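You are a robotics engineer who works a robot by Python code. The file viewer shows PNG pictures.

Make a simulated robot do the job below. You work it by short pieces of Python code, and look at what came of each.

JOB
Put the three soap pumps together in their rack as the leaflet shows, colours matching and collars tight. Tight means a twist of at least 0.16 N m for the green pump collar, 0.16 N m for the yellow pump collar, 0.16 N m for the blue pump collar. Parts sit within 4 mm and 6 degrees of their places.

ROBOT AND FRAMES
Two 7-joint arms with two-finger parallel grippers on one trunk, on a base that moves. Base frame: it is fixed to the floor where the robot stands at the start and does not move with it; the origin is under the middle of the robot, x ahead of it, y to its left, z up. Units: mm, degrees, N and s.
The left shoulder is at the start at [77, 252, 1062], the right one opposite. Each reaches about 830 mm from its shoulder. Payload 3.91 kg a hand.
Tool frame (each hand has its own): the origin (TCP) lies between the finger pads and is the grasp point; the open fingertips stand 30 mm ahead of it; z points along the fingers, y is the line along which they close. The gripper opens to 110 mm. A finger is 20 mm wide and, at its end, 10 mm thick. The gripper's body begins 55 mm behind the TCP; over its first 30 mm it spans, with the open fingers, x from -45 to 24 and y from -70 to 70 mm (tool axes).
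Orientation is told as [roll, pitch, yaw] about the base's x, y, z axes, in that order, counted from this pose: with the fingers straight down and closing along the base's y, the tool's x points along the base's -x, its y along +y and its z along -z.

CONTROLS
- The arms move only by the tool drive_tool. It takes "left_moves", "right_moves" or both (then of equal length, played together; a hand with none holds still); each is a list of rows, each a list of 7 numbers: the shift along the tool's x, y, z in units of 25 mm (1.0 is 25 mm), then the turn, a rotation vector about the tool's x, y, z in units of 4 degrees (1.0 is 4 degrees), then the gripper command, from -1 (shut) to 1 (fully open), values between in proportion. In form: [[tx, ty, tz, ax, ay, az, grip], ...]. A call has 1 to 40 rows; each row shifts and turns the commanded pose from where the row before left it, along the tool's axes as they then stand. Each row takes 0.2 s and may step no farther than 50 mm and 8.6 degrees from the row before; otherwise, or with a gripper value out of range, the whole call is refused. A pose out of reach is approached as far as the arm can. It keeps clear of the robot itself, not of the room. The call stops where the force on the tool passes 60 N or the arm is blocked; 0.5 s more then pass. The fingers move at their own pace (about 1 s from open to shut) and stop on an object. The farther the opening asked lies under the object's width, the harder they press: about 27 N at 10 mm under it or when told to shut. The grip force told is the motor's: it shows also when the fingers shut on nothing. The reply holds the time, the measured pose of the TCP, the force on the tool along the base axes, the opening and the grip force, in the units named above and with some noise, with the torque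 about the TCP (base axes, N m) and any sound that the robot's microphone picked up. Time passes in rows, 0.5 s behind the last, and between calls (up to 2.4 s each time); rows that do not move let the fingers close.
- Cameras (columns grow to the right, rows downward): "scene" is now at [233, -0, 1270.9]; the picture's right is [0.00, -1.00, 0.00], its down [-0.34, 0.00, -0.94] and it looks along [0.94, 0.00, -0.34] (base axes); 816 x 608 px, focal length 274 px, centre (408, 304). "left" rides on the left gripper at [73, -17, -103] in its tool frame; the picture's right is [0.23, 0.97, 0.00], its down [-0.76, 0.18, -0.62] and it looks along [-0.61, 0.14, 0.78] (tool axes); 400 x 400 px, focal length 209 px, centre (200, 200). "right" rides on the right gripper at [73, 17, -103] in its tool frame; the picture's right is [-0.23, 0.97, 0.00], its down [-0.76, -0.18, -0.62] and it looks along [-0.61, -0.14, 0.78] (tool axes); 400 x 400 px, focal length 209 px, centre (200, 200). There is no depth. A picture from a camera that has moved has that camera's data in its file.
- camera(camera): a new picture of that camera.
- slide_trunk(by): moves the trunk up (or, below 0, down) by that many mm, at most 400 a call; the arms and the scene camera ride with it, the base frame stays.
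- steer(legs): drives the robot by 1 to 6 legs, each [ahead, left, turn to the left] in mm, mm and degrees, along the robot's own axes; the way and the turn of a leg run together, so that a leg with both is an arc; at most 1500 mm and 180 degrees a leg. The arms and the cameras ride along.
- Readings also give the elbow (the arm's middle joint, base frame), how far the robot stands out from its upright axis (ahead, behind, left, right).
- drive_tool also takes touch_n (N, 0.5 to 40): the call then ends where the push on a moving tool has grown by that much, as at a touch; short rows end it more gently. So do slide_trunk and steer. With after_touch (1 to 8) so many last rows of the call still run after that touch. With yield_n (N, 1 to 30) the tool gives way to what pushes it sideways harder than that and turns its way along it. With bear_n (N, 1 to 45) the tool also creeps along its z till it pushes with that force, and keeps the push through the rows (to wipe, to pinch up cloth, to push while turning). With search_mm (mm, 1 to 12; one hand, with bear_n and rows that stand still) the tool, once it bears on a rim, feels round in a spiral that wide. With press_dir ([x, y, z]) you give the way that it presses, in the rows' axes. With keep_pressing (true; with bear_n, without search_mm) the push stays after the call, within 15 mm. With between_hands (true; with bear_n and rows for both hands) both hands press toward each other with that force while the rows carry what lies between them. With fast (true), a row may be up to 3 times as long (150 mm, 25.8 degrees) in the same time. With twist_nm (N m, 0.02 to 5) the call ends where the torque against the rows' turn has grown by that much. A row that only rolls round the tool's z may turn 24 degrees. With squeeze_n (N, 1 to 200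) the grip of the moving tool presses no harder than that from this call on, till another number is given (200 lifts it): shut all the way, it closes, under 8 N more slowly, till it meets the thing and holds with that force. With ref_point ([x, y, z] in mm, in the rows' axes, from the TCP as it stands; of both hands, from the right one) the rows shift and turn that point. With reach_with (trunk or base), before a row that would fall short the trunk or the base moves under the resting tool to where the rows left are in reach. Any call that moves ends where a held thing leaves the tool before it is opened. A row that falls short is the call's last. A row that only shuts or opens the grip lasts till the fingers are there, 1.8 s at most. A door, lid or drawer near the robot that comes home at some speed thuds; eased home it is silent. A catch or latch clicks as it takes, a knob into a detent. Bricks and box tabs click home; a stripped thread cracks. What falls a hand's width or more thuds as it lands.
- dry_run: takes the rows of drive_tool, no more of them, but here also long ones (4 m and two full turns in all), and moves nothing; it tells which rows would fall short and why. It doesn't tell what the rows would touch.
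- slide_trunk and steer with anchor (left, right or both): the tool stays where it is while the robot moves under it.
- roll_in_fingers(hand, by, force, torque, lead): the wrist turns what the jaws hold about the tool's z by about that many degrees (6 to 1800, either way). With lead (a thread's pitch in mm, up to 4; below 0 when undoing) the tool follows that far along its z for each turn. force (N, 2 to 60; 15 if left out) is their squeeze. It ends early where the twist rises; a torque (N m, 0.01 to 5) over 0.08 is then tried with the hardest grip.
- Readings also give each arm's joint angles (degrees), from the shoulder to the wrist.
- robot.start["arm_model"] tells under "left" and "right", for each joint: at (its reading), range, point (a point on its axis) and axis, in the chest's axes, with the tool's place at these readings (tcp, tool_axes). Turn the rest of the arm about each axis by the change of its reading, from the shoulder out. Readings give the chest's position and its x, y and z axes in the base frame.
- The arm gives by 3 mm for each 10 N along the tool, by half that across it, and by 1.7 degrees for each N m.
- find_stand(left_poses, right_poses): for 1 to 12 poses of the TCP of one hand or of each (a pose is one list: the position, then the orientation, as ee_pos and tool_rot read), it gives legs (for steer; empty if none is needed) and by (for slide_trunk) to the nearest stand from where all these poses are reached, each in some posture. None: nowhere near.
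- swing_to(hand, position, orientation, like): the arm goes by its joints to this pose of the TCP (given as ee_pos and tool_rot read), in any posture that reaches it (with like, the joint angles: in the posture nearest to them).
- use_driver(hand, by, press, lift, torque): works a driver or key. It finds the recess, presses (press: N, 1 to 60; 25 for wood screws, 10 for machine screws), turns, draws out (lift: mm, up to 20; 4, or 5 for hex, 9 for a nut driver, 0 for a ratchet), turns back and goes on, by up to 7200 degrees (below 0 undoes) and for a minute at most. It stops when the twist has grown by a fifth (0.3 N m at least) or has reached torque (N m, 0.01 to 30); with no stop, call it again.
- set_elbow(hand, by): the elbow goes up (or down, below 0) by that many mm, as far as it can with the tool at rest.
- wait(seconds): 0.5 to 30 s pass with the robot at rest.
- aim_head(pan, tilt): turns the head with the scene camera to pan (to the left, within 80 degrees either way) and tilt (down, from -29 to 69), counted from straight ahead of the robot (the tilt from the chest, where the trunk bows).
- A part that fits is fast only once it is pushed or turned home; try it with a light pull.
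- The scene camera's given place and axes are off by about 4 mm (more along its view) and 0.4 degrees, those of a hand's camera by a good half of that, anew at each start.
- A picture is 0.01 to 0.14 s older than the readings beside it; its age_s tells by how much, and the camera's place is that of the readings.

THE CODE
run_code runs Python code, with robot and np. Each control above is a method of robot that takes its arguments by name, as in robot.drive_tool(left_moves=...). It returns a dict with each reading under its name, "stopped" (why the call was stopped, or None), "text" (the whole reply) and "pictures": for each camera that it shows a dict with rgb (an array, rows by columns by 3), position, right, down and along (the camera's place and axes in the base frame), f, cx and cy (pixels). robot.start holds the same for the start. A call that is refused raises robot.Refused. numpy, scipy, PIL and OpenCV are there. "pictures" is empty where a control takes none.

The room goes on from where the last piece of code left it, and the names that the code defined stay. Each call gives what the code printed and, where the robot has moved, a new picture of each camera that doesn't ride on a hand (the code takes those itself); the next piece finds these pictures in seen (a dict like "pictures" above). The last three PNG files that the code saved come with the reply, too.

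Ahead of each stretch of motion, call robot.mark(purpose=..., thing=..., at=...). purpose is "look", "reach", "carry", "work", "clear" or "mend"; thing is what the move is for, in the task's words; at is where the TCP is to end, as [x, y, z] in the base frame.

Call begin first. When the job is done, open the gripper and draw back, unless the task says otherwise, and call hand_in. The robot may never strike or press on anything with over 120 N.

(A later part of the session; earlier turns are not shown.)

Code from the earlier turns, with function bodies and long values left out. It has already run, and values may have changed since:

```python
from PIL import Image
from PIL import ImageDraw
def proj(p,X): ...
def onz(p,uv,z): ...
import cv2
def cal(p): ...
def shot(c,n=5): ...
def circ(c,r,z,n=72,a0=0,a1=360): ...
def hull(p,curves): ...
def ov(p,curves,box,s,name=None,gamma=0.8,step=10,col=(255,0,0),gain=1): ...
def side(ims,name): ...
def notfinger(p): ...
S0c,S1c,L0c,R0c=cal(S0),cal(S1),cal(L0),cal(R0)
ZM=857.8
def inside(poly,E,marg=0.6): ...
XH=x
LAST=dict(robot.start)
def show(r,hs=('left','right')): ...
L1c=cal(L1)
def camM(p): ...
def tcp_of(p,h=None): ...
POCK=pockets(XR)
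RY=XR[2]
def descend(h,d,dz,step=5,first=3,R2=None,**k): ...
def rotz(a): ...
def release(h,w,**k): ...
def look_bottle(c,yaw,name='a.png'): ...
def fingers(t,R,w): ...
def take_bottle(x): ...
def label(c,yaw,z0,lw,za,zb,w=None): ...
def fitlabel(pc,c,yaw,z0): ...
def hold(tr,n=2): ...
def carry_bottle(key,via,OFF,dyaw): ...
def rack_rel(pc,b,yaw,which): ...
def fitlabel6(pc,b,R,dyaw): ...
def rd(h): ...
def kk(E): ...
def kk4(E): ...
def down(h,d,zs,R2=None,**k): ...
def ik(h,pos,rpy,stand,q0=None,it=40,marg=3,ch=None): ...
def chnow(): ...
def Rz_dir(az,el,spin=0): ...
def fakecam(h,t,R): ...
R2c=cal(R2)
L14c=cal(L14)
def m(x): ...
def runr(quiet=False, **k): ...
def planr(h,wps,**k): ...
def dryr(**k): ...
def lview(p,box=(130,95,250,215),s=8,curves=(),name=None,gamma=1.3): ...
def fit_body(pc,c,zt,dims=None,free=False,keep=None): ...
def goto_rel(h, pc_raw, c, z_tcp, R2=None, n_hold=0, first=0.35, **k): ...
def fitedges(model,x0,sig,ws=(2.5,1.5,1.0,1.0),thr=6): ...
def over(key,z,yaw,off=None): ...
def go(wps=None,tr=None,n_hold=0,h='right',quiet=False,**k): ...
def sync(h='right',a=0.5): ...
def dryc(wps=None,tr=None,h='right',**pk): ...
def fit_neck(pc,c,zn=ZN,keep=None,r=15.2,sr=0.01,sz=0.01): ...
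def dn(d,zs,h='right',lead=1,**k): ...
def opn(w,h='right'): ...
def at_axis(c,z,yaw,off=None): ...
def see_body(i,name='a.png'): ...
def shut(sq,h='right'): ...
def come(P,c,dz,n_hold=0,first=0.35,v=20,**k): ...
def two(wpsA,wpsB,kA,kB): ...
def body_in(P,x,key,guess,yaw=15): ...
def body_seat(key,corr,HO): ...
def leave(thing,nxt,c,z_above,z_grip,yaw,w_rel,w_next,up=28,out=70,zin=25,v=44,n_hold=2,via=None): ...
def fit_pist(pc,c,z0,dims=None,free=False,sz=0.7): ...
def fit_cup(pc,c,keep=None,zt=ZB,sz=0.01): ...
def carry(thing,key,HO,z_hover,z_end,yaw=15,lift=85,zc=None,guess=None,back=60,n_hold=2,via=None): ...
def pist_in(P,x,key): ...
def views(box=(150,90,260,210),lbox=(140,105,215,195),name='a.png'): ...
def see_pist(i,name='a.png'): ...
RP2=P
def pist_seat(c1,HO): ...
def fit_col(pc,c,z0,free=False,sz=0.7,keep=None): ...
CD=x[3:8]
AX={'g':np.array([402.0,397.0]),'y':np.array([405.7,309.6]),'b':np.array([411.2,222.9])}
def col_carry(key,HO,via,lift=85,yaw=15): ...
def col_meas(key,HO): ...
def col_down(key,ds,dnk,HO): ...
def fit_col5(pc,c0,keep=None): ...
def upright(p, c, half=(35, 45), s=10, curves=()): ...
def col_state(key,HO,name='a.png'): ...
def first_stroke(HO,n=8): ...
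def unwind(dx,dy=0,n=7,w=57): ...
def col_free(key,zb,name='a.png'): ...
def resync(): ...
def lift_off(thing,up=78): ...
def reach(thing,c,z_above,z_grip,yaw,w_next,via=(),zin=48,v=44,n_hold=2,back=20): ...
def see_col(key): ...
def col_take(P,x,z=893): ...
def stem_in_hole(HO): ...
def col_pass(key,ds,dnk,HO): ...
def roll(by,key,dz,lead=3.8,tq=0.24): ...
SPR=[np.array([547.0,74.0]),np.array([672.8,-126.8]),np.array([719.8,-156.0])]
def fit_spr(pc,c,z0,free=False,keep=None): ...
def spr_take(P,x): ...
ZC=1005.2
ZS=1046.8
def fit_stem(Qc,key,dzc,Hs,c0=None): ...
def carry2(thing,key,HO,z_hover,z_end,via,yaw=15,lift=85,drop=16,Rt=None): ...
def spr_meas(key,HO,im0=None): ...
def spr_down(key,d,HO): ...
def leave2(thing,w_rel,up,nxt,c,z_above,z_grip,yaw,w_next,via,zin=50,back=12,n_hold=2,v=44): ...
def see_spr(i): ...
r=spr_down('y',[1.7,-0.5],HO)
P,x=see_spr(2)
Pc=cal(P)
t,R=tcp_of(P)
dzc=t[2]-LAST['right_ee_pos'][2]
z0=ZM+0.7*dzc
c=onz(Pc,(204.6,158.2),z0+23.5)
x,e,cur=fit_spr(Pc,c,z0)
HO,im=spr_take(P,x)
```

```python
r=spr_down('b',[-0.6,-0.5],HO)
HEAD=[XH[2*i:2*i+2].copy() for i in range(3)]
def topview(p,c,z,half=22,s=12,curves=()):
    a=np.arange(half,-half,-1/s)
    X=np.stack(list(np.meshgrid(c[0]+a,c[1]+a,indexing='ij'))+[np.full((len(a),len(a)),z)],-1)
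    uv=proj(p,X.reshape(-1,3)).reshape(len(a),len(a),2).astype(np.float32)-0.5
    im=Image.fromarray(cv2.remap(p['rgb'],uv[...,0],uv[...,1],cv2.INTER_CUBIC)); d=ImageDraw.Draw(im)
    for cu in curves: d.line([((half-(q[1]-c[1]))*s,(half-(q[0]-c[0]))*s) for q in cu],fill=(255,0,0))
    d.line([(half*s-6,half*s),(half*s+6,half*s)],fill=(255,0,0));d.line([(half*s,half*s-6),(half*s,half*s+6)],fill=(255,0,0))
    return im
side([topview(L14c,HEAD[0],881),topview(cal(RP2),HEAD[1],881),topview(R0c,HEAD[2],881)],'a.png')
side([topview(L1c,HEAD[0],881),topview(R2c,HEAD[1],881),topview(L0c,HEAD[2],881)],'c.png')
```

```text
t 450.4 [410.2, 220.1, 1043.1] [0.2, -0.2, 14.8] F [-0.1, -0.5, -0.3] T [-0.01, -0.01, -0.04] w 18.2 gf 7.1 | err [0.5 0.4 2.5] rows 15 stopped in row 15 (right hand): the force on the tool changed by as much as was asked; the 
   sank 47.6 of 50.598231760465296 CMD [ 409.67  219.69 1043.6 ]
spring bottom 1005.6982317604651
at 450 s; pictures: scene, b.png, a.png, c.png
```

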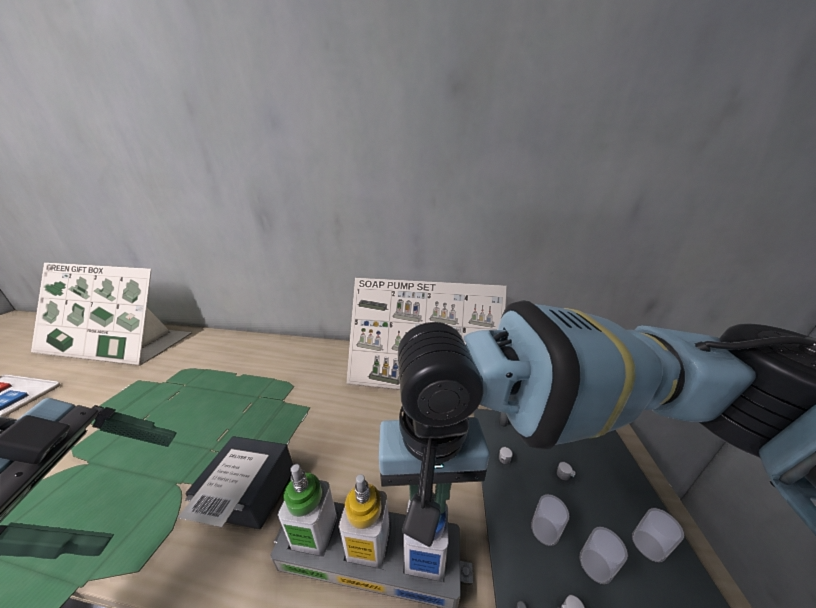

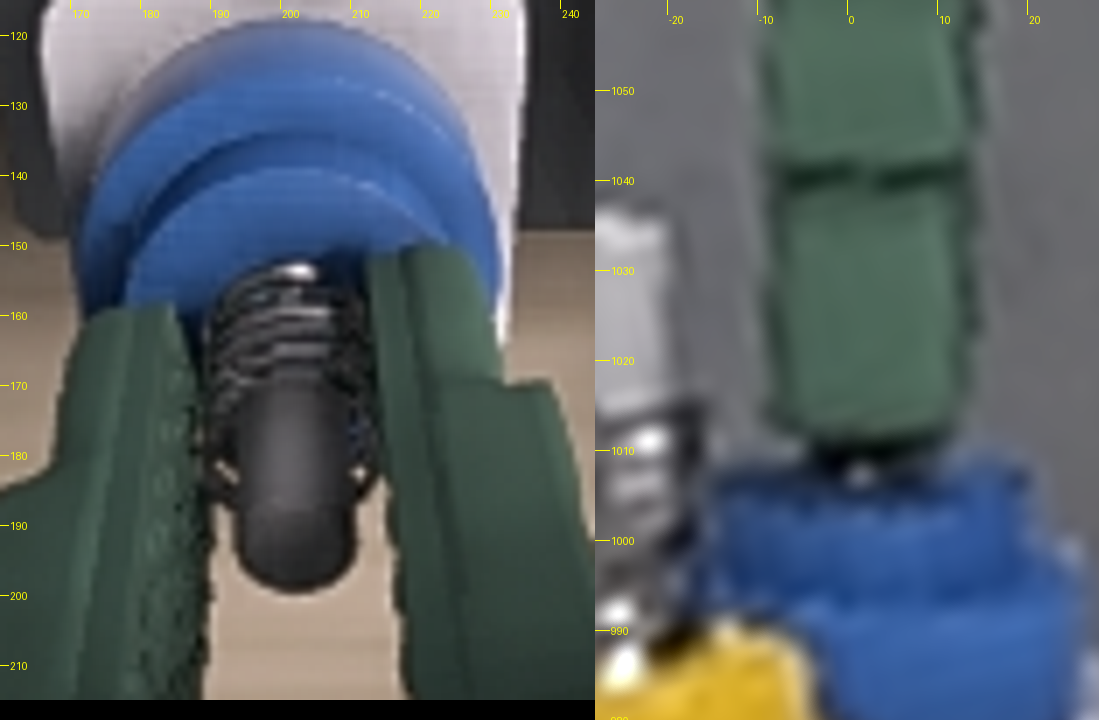

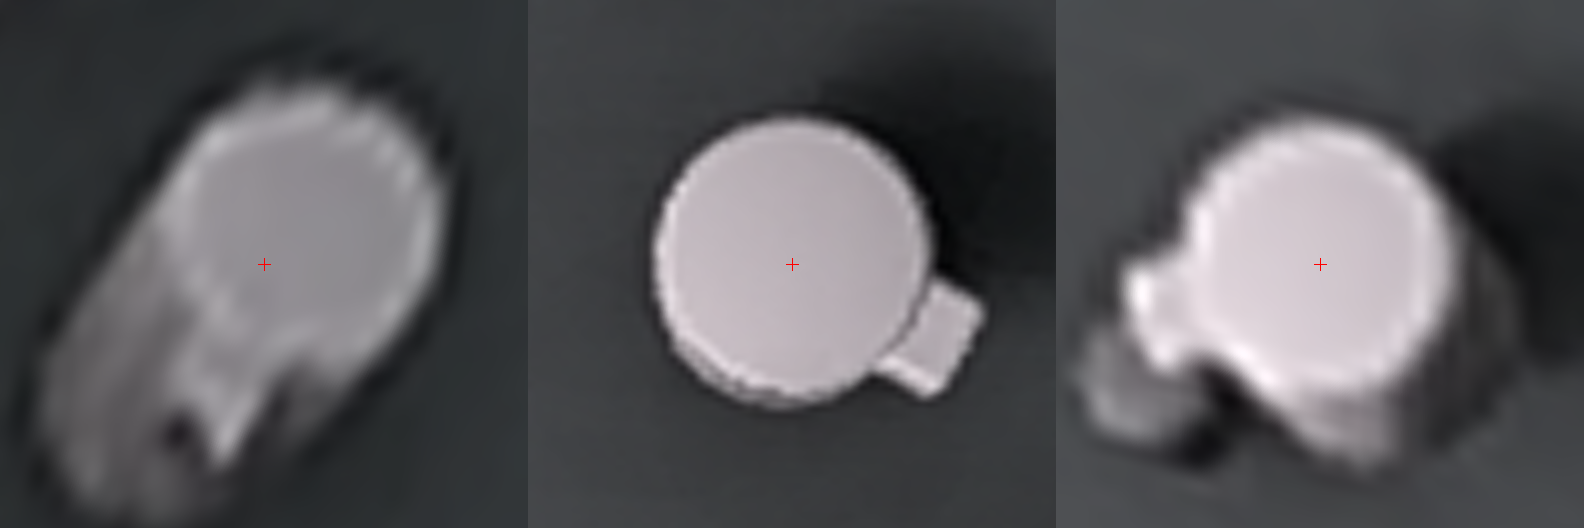

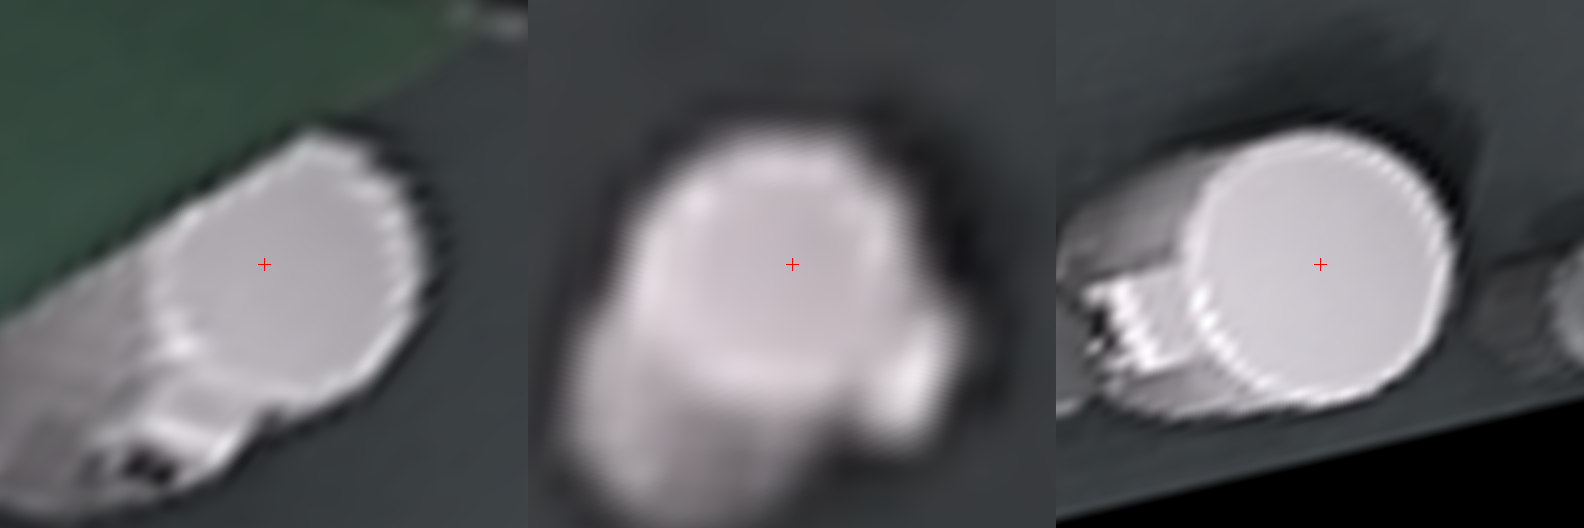

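```python
S=shot('scene',1) if False else None
```

```text
at 450 s; pictures: none, as the robot has not moved
```

```python
S=cal(shot('scene',4)); Image.fromarray(S['rgb']).resize((1428,1064),Image.BICUBIC).save('s.png')
Qc,Lc=views(name='a.png')
print(S['position'],S['along'])
for h in HEAD: print(proj(S,np.r_[h,870]))
show(LAST)
```

```text
[ 213.98  204.64 1401.62] [ 0.87  0.18 -0.45]
[505.04 455.28]
[563.82 470.96]
[573.   610.08]
L t 450.4 [326.5, 564.8, 1089.6] [0.0, -50.2, -66.0] F [0.4, 0.1, 0.9] T [-0.03, -0.02, 0.03] w 107.7 gf 0.0 q [101.0, 99.9, -78.1, 125.1, 135.2, -61.6, -61.4]
R t 450.4 [410.2, 220.1, 1043.1] [0.2, -0.2, 14.8] F [-0.1, -0.5, -0.3] T [-0.01, -0.01, -0.04] w 18.2 gf 7.1 q [114.1, 17.7, -86.4, 113.9, 94.8, -92.7, 91.6]
   >> stopped in row 15 (right hand): the force on the tool changed by as much as was asked; the commanded pose now lies on the row's line, as far along as the tool got ["right joints allow a turn about the tool's z of: [80.0, -260.0]", "stopped in row 15 (right hand): the force on the tool changed by as much as was asked; the commanded pose now lies on the row's line, as far along as the tool got"]
at 450 s; pictures: s.png, a.png
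```

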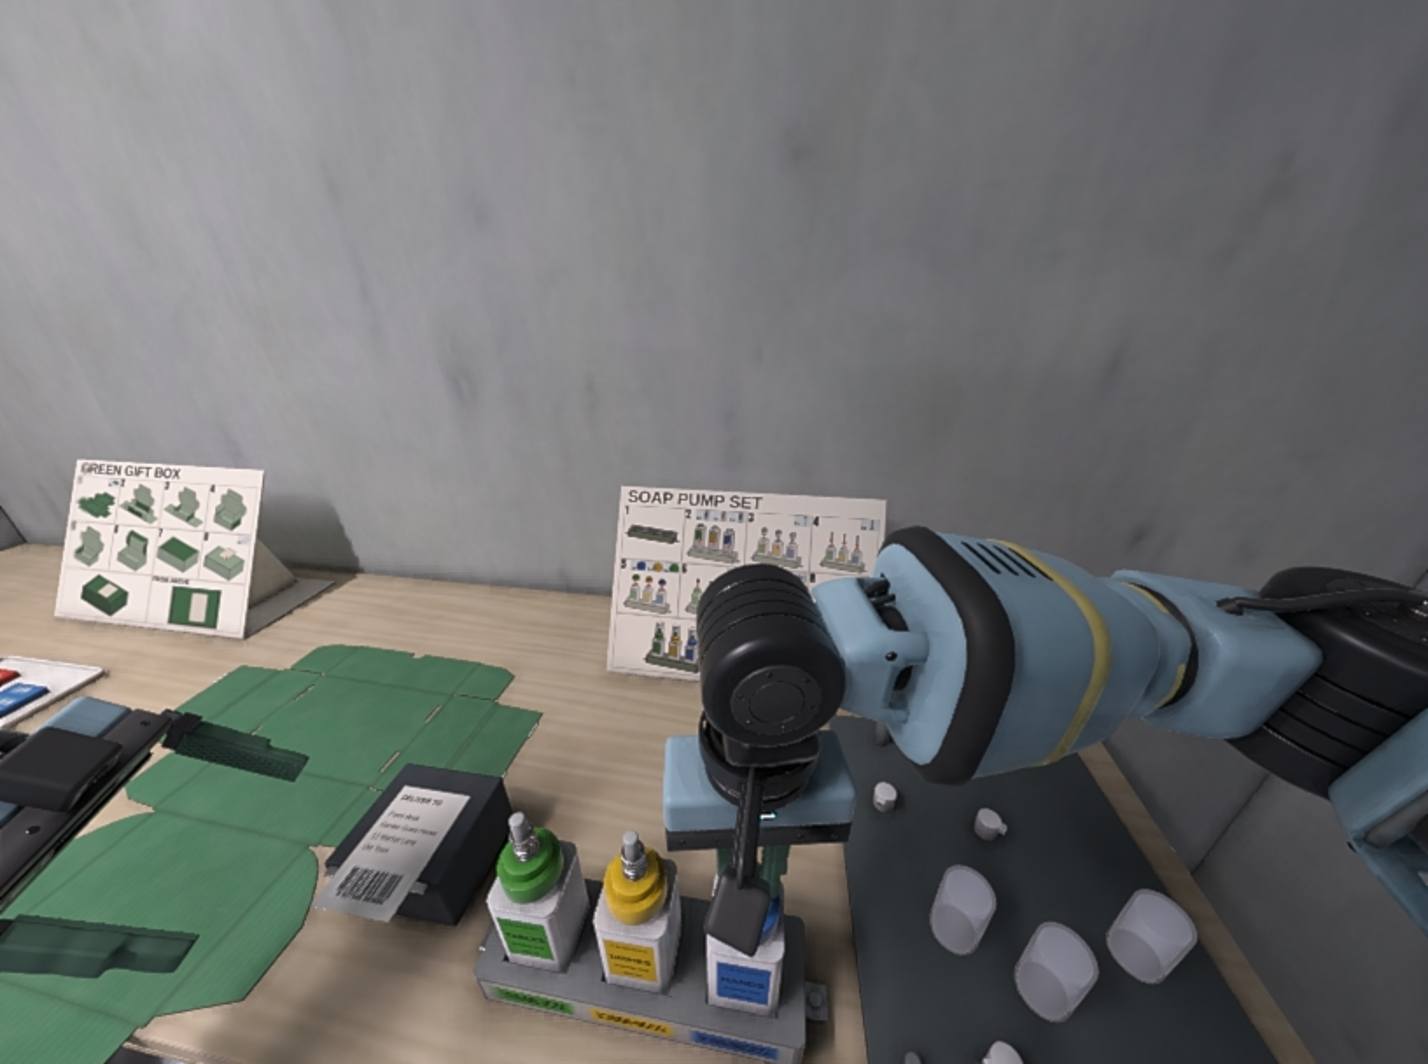

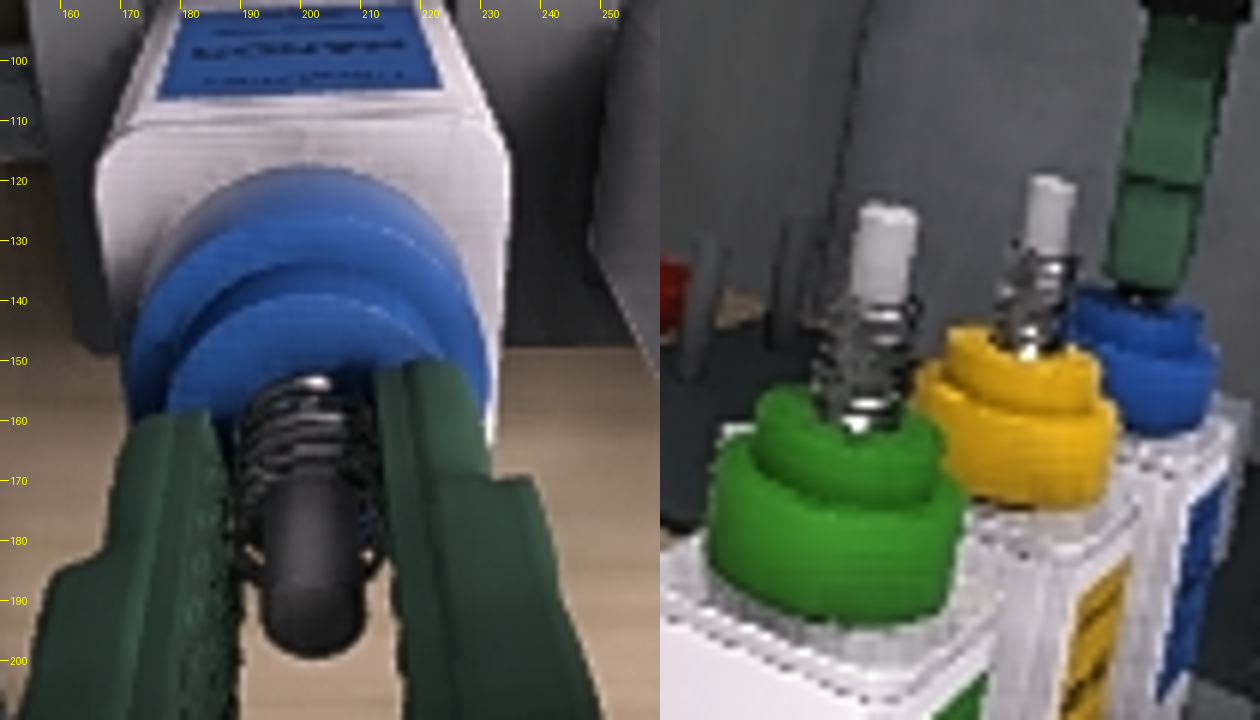

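```python
r=leave2('spring',32,45,'pump head',HEAD[0],926,893,-30,44,via=[(500,160,1080)])
P=cal(shot('right')); t,R=tcp_of(P); dzc=t[2]-LAST['right_ee_pos'][2]; print(t,dzc)
z0=ZM+0.7*dzc
side([ov(P,[circ(HEAD[0],11.2,z0),circ(HEAD[0],11.2,z0+23)],(150,90,260,200),7,gamma=1.1),topview(P,HEAD[0],z0+23,half=28,s=13,curves=[circ(HEAD[0],11.2,0)])],'a.png')
```

```text
t 454.4 [610.1, 82.6, 924.7] [0.1, 0.1, -30.0] F [1.2, -0.5, -0.1] T [-0.03, -0.02, 0.03] w 43.1 gf 0.1 | err [ 2.5  0.1 -1.3] rows 17  
elbow [448.8, -180.1, 1155.1] [102.9, 34.4, -92.0, 87.6, 84.0, -83.4, 93.7]
[610.02  80.49 925.8 ] 1.0989903105103167
at 454 s; pictures: scene, a.png
```

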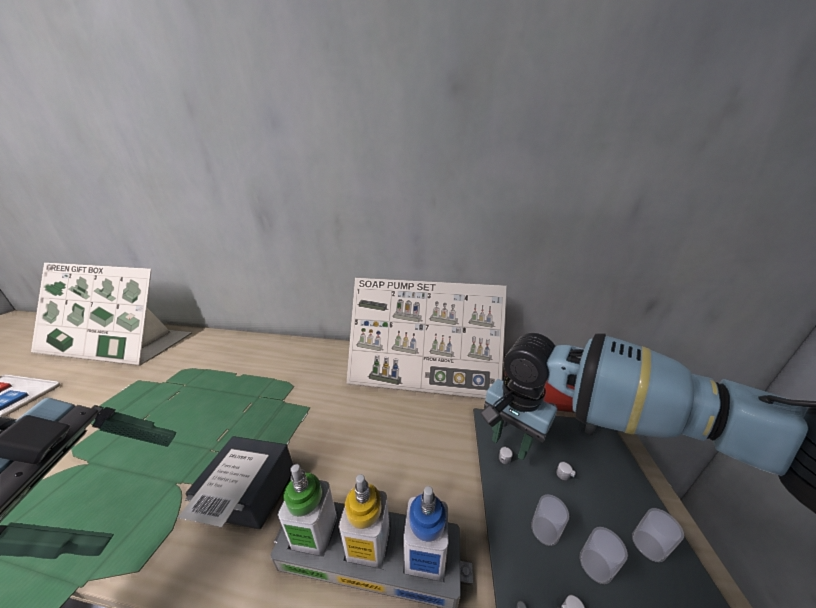

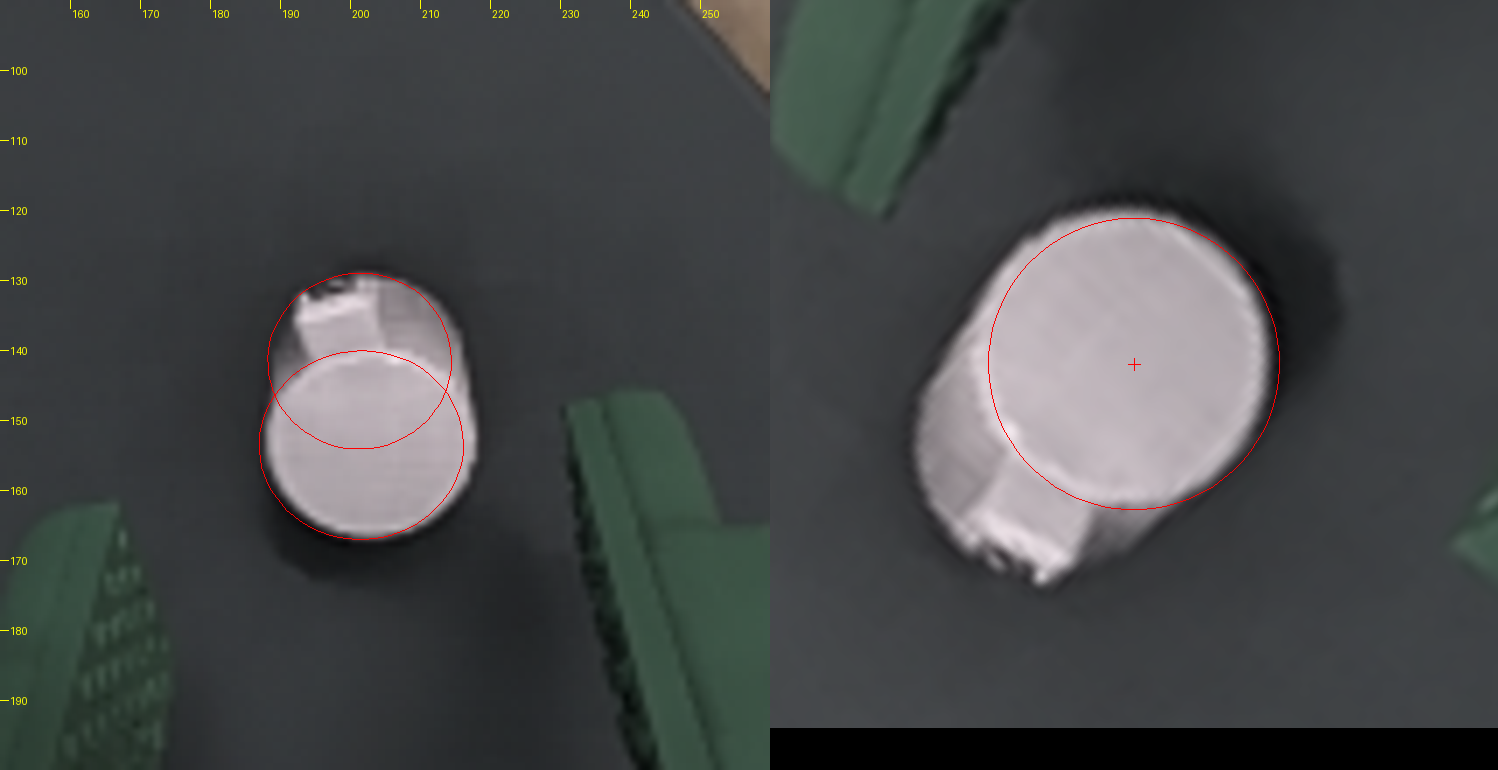

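```python
def spout_pts(c,a,L,hw,z):
    u=np.array([np.cos(np.radians(a)),np.sin(np.radians(a)),0]); v=np.array([-u[1],u[0],0]); o=np.r_[c[:2],z]
    return lambda l,w,dz=0:o+u*l+v*w+[0,0,dz]
def fit_head(pc,c,z0,free=False,keep=None,HD=(11.3,23.0)):
    nfk=notfinger(pc); kf=(lambda E:nfk(E)&keep(E)) if keep else nfk
    def m(x):
        v0=proj(pc,np.r_[x[:2],z0+x[3]])
        top=proj(pc,circ(x[:2],x[2],z0+x[3])); 
        return [(pc,hull(pc,[circ(x[:2],x[2],z0),circ(x[:2],x[2],z0+x[3])]),lambda E:kf(E)&((E[:,1]>v0[1]-16)|(E[:,0]>v0[0]+4)))]
    x,Es,e=fitedges(m,np.r_[c[:2],HD],[3,3]+([1,3] if free else [.01,.01]),ws=(2,1.2,1,1),thr=4)
    return x,e,[circ(x[:2],x[2],z0),circ(x[:2],x[2],z0+x[3])]
x,e,cv=fit_head(P,HEAD[0]+[0.3,0.8],z0,free=True); print(x,e)
for dz in (0,):
    tv=topview(P,x[:2],z0+x[3]-2,half=22,s=18,curves=[circ(x[:2],x[2],0)]+[[spout_pts(x,a,0,0,0)(0,0),spout_pts(x,a,0,0,0)(22,0)] for a in (150,)]+[[spout_pts(x,150,0,0,0)(8,w),spout_pts(x,150,0,0,0)(20,w)] for w in (-4.3,4.3)])
side([ov(P,cv,(180,120,225,175),14,gamma=1.4),tv],'a.png')
```

```text
[610.21  83.69  11.57  20.56] 0.18073389613587446
at 454 s; pictures: a.png
```

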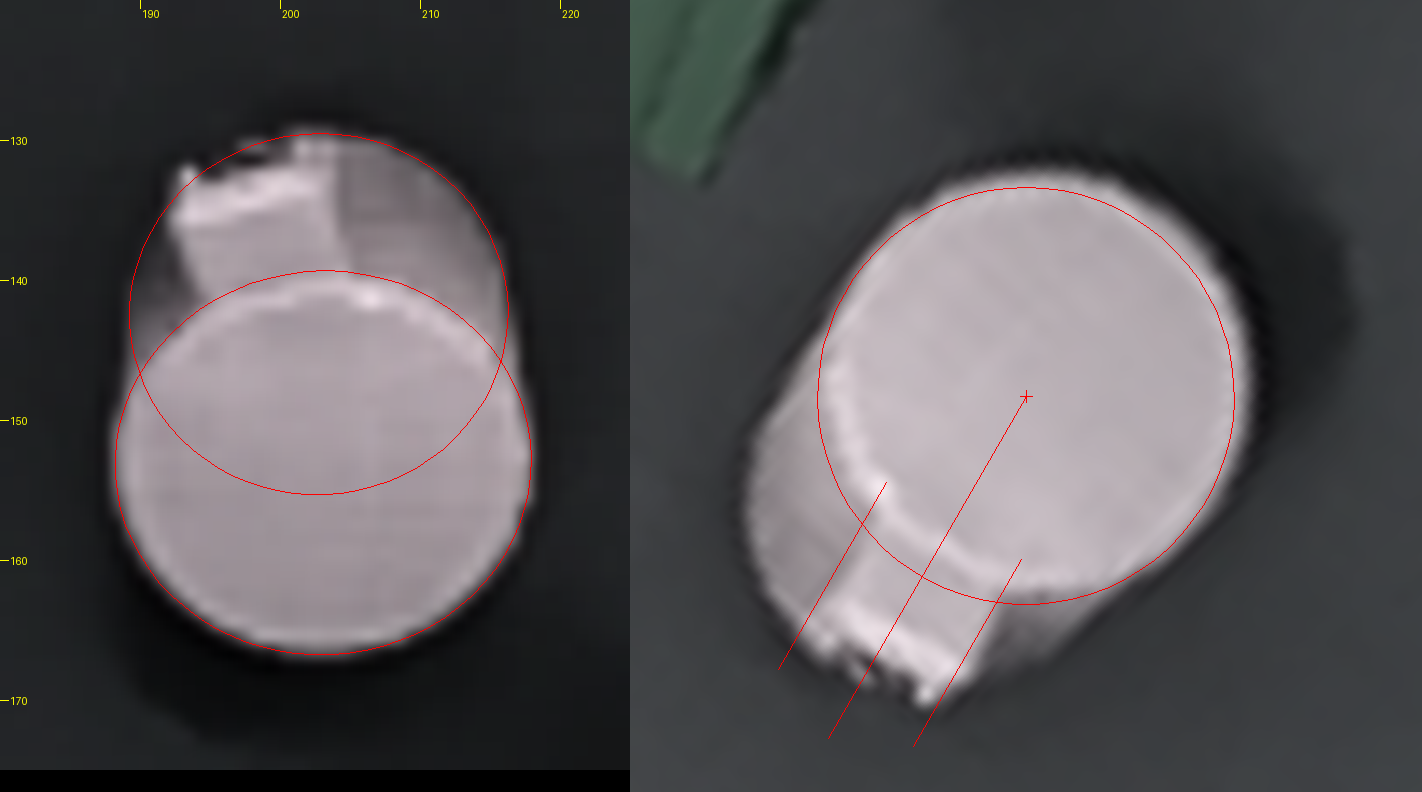

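```python
x,e,cv=fit_head(P,x[:2],z0,HD=(11.5,21.3)); print(x,e)
robot.mark(purpose='reach',thing='pump head',at=[x[0],x[1],892])
r=come(P,x[:2],892-LAST['right_ee_pos'][2],n_hold=1)
P2=cal(shot('right')); t2,R2=tcp_of(P2); dz2=t2[2]-LAST['right_ee_pos'][2]
x2,e,cv=fit_head(P2,x[:2],ZM+0.7*dz2,HD=(11.5,21.3)); print(x2,e,dz2,'in tool',R2.T@(np.r_[x2[:2],ZM+0.7*dz2]-t2))
ov(P2,cv,(160,125,245,205),10,'a.png',gamma=1.2)
```

```text
[609.96  83.88  11.5   21.3 ] 0.18512423899467492
   shift [-1.25  2.52] dz -32.7
t 455.7 [609.5, 84.5, 893.3] [0.1, 0.1, -30.0] F [-0.9, 0.2, -1.0] T [-0.04, 0.02, 0.03] w 43.1 gf 0.0 | err [ 3.1 -0.5 -0. ] rows 6  
[610.29  83.03  11.5   21.3 ] 0.1850905997358897 0.316354387129536 in tool [-1.27  0.23 35.6 ]
at 456 s; pictures: scene, a.png
```

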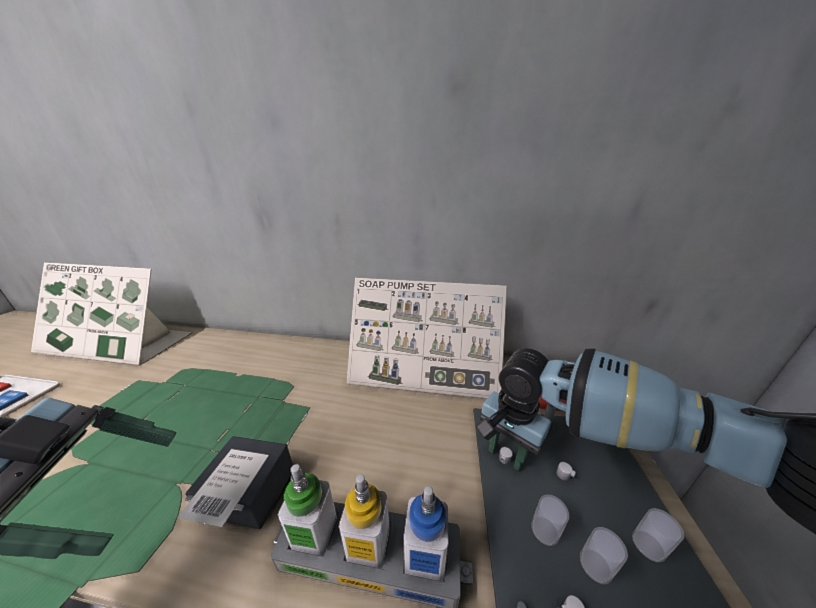

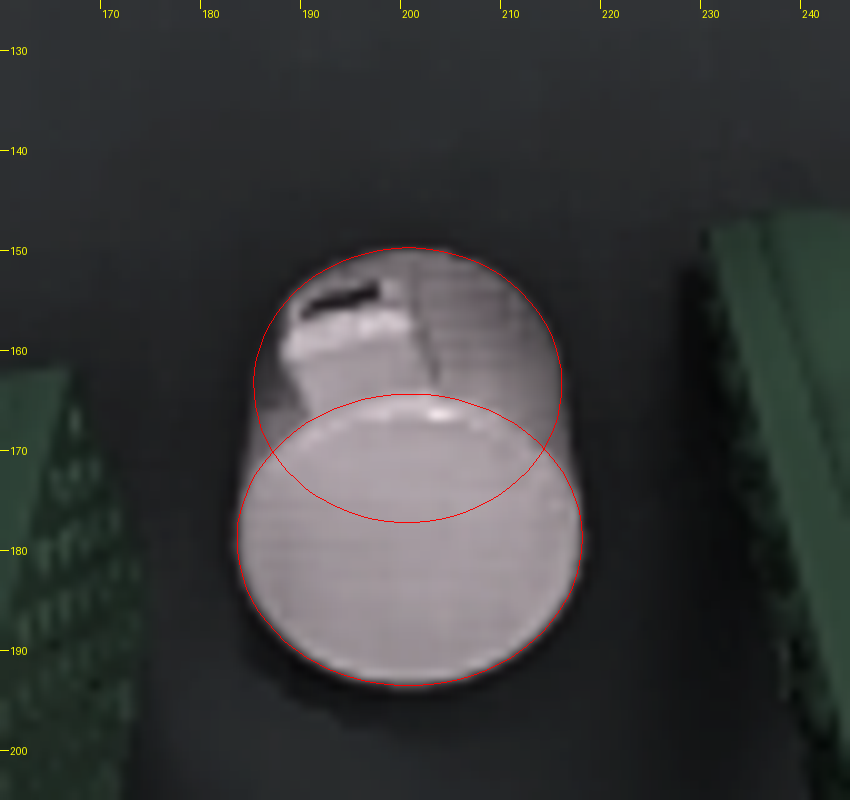

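```python
r=shut(26)
P3=cal(shot('right',8)); t3,R3=tcp_of(P3); dz3=t3[2]-LAST['right_ee_pos'][2]
zb=t3[2]-35.5
x3,e,cv=fit_head(P3,(t3+R3@np.array([-1.2,1.3,0]))[:2],zb,HD=(11.5,21.3)); HO=R3.T@(np.r_[x3[:2],zb]-t3); print(x3,e,dz3,'in tool',HO)
def spv(P,x,zt,a,half=20,s=20):
    f=spout_pts(x,a,0,0,0)
    return topview(P,x[:2],zt,half=half,s=s,curves=[circ(x[:2],11.3,0),[f(0,0),f(20,0)]]+[[f(9,w),f(19,w)] for w in (-4.6,4.6)]+[[f(18.5,-6),f(18.5,6)]])
side([ov(P3,cv,(170,135,235,205),11,None,gamma=1.2),spv(P3,x3,zb+20.3,152)],'a.png')
```

```text
t 456.5 [609.5, 84.4, 893.4] F [0.3, 0.8, 0.5] w 22.1 gf 26.6 
[610.75  83.31  11.5   21.3 ] 0.004949390685255025 0.22436079294061528 in tool [-1.46  0.77 35.5 ]
at 457 s; pictures: scene, a.png
```

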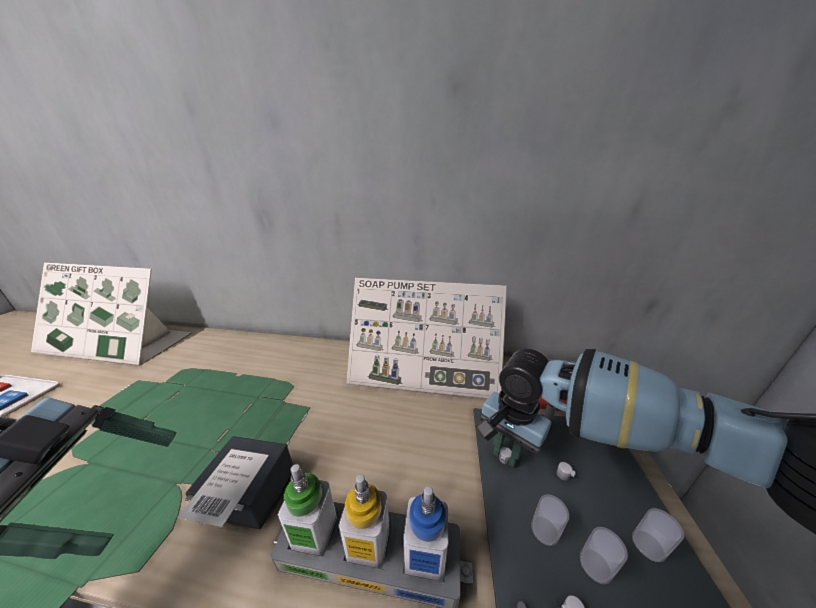

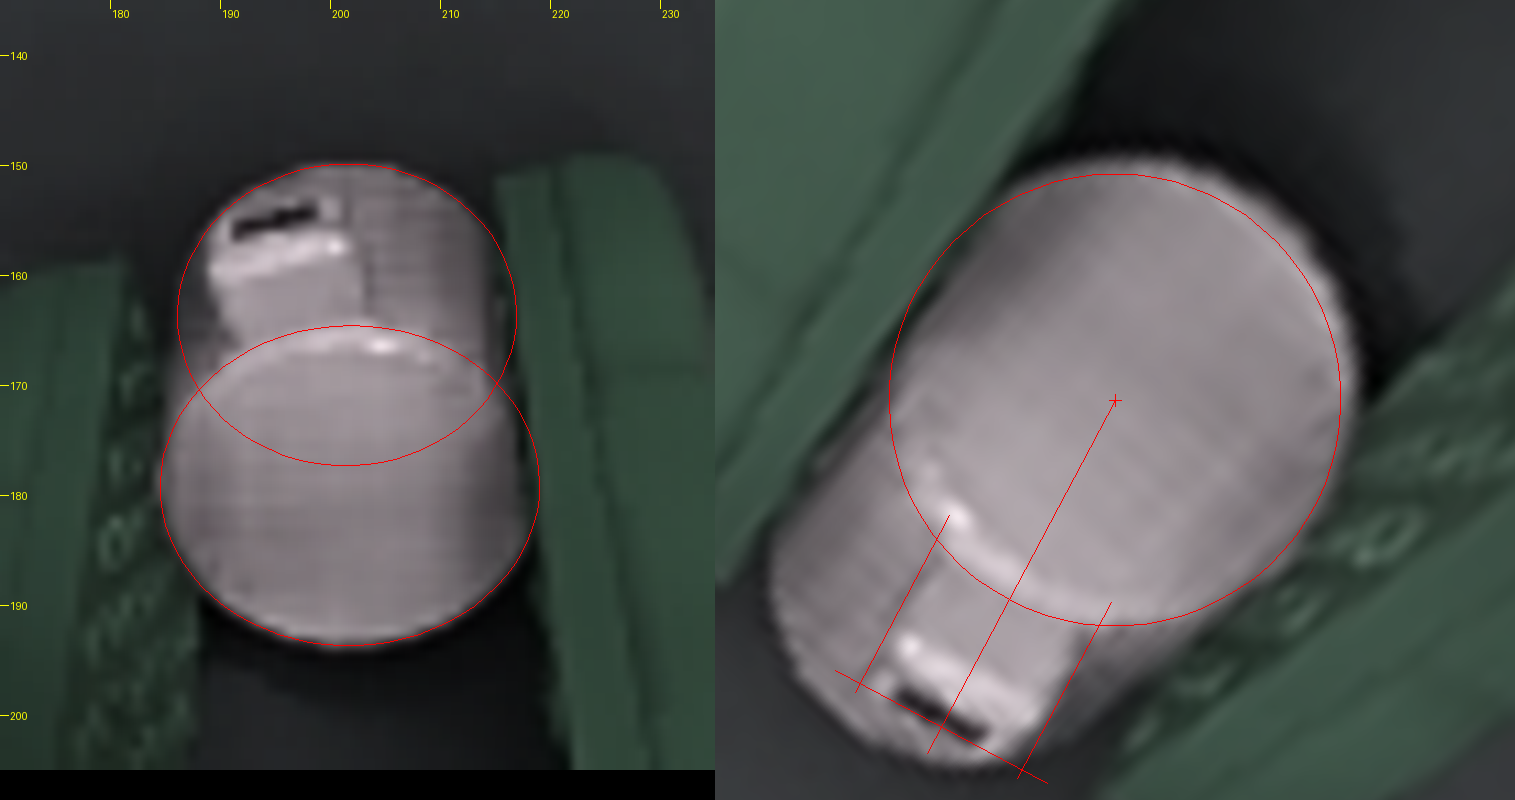

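```python
sync(a=0.7)
HOh=HO.copy()
AX={'g':np.array([404.0,397.2]),'y':np.array([408.2,308.5]),'b':np.array([411.4,221.5])}
r=carry2('pump head','g',HOh,1087,1062,via=[(530,250,1085),(455,362,1112)],yaw=0.3,lift=75)
Qc,Lc=views(box=(150,100,260,220),lbox=(140,105,215,205))
```

```text
t 460.6 [400.7, 397.3, 1087.0] [0.1, 0.0, 0.3] F [0.3, 0.6, -0.3] T [0.02, 0.0, -0.03] w 22.1 gf 27.4 | err [-1.8  0.9  0. ] rows 20  
elbow [424.2, 92.8, 1239.9]
at 461 s; pictures: scene, a.png
```

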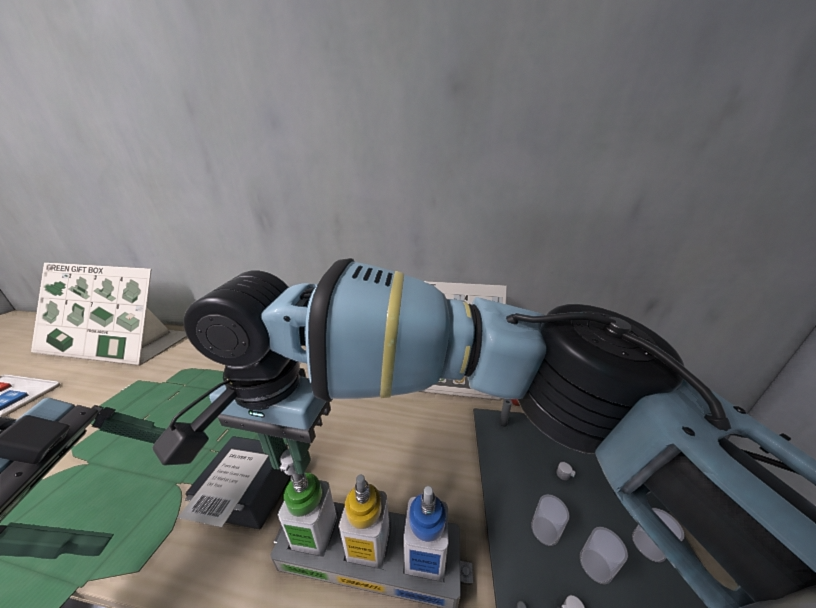

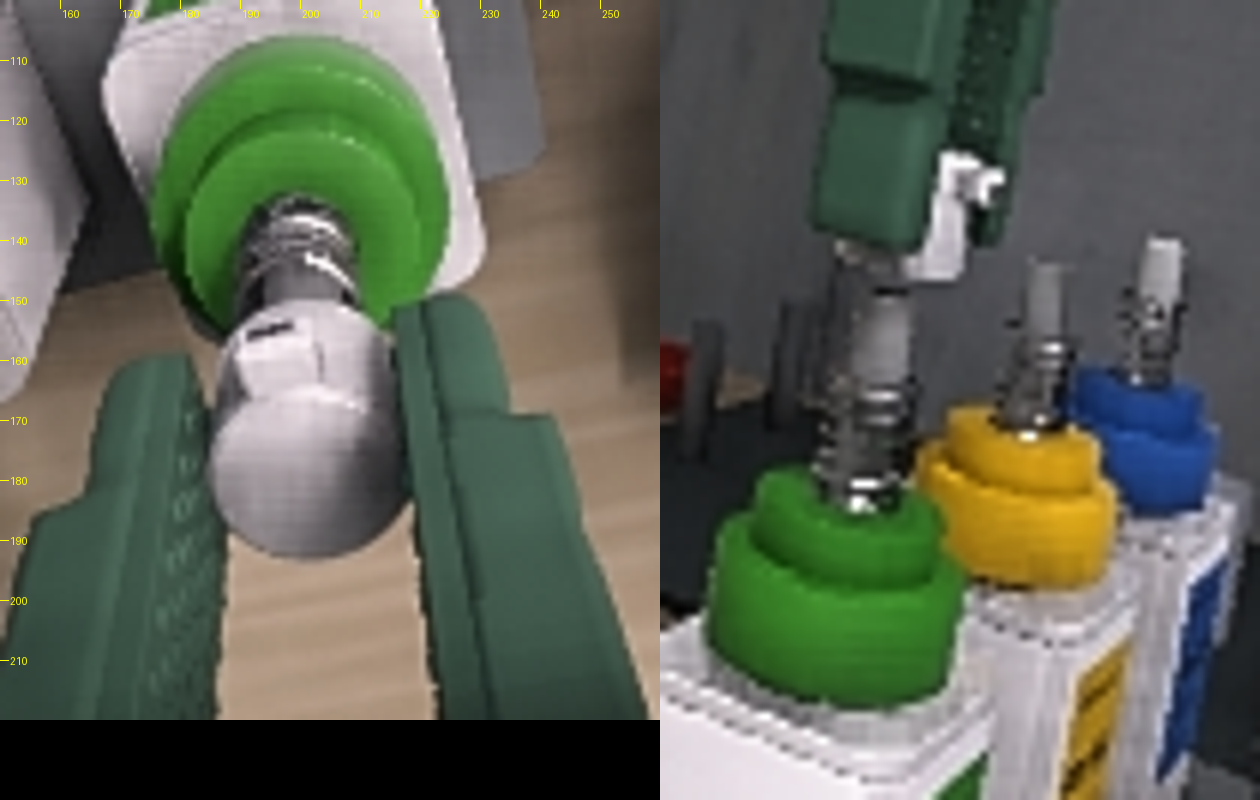

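```python
def fit_collar_under(Qc,key,dzc,Hs,c0=None):
    nfk=notfinger(Qc) if key!='g' else notfinger(Qc)
    zc=ZC+0.7*dzc
    c0=AX[key] if c0 is None else c0
    kf=lambda E:nfk(E)&np.all([~inside(H,E,1.5) for H in Hs],0)
    S=hull(Qc,[circ(c0,9.8,zc),circ(c0,9.8,zc+24),circ(c0,6.5,zc+42)]); k2=lambda E:kf(E)&~inside(S,E,1.0)
    m=lambda x:[(Qc,proj(Qc,circ(x[:2],CD[2],x[2])),k2),(Qc,proj(Qc,circ(x[:2],CD[0],x[2]-10.6)),lambda E:k2(E)&(E[:,1]<proj(Qc,x)[1])),
          (Qc,hull(Qc,[circ(x[:2],CD[0],x[2]-10.6),circ(x[:2],CD[0],x[2]-28.7)]),k2)]
    xc,Es,e=fitedges(m,np.r_[c0,zc],[3,3,0.7],ws=(2.5,2,1.5,1,1),thr=3)
    return xc,e,[q[1] for q in m(xc)],Es
def meas_head(Qc,Lc,key,HO):
    t,R=tcp_of(Qc); dzc=t[2]-LAST['right_ee_pos'][2]; hb=t+R@HO
    xh,eh,cvh=fit_head(Qc,hb[:2],hb[2],HD=(11.5,21.3))
    Hh=hull(Qc,cvh)
    xl,e=fitlabel(Qc,POCK[key]+[-0.5,2],RY,861.9+dzc*0.7)
    xc,ec,cv,Es=fit_collar_under(Qc,key,dzc,[Hh],xl[:2]+0.6)
    print('dzc',round(dzc,1),'head pred',hb,'fit',xh[:2],round(eh,2),'| label',xl[:3],'collar',xc,round(ec,2),[len(E) for E in Es],'=> d',xc[:2]-xh[:2])
    im,rt=upright(Lc,np.r_[xc[:2],1040],half=(28,40),s=10)
    side([ov(Qc,cv+cvh+[circ(xc[:2],5.4,ZS+0.7*dzc)],(165,100,240,200),8,None,gamma=1.1),im],'a.png'); print('side right',rt)
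    return xc,xh
xc,xh=meas_head(Qc,Lc,'g',HOh)
```

```text
dzc -0.5 head pred [ 401.05  398.08 1051.03] fit [400.86 397.89] 0.17 | label [401.3  396.76   4.12] collar [ 402.38  396.9  1005.17] 0.19 [82, 64, 122] => d [ 1.52 -0.99]
side right [-0.89 -0.46  0.  ]
at 461 s; pictures: a.png
```

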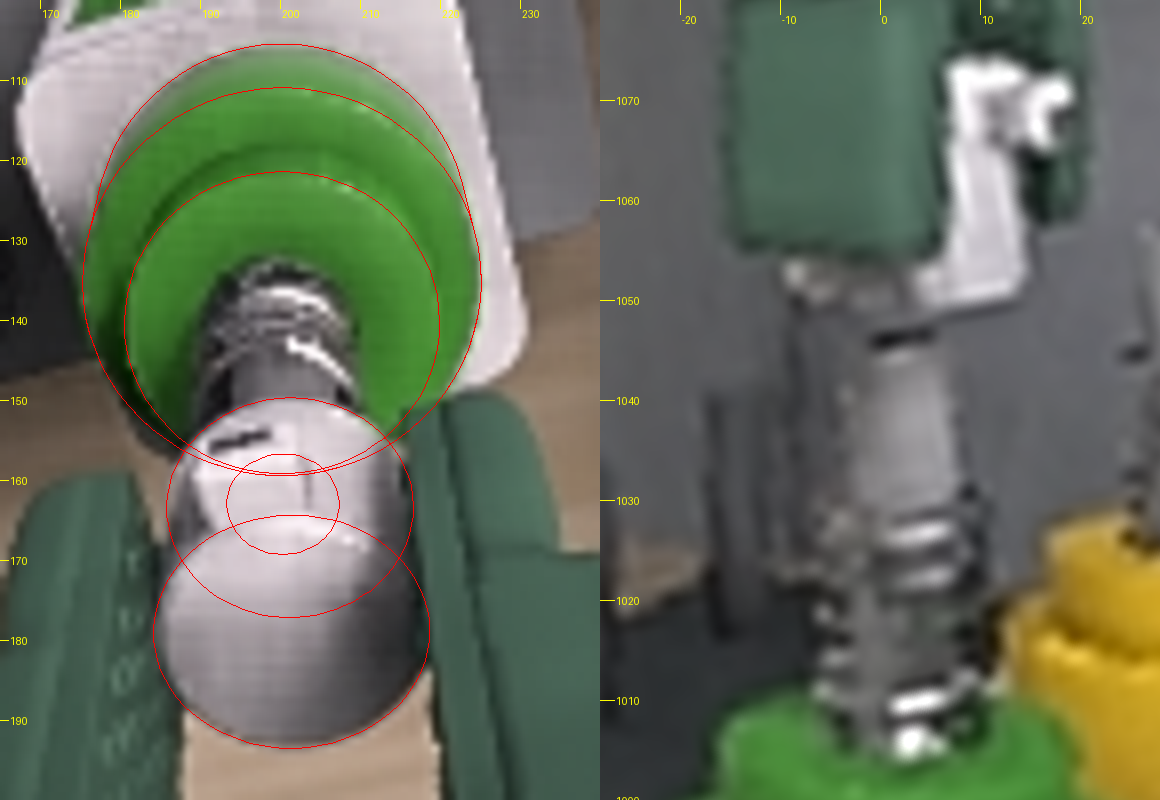

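```python
robot.mark(purpose='carry',thing='pump head',at=[402,396.5,1064])
r=dn([1.4,-0.9],[1,2.5,4,6,8,10,12.5,15,17.5,20,22,24,26],touch_n=4)
Qc,Lc=cal(shot('right')),cal(shot('left'))
xc,xh=meas_head(Qc,Lc,'g',HOh)
```

```text
t 462.9 [402.9, 396.8, 1075.7] [0.1, -0.1, 0.3] F [-0.8, -0.3, -0.1] T [-0.04, 0.02, 0.01] w 22.1 gf 27.1 | err [-1.   1.3 14.7] rows 13 stopped in row 9 (right hand): the force on the tool changed by as much as was asked; the  
   sank 11.3 of 26 CMD [ 403.95  395.53 1075.7 ]
dzc 0.3 head pred [ 404.38  395.29 1040.55] fit [404.18 395.07] 0.17 | label [402.83 395.23   4.06] collar [ 403.98  395.22 1005.64] 0.2 [76, 65, 123] => d [-0.2   0.16]
side right [-0.89 -0.46  0.  ]
at 463 s; pictures: scene, a.png
```

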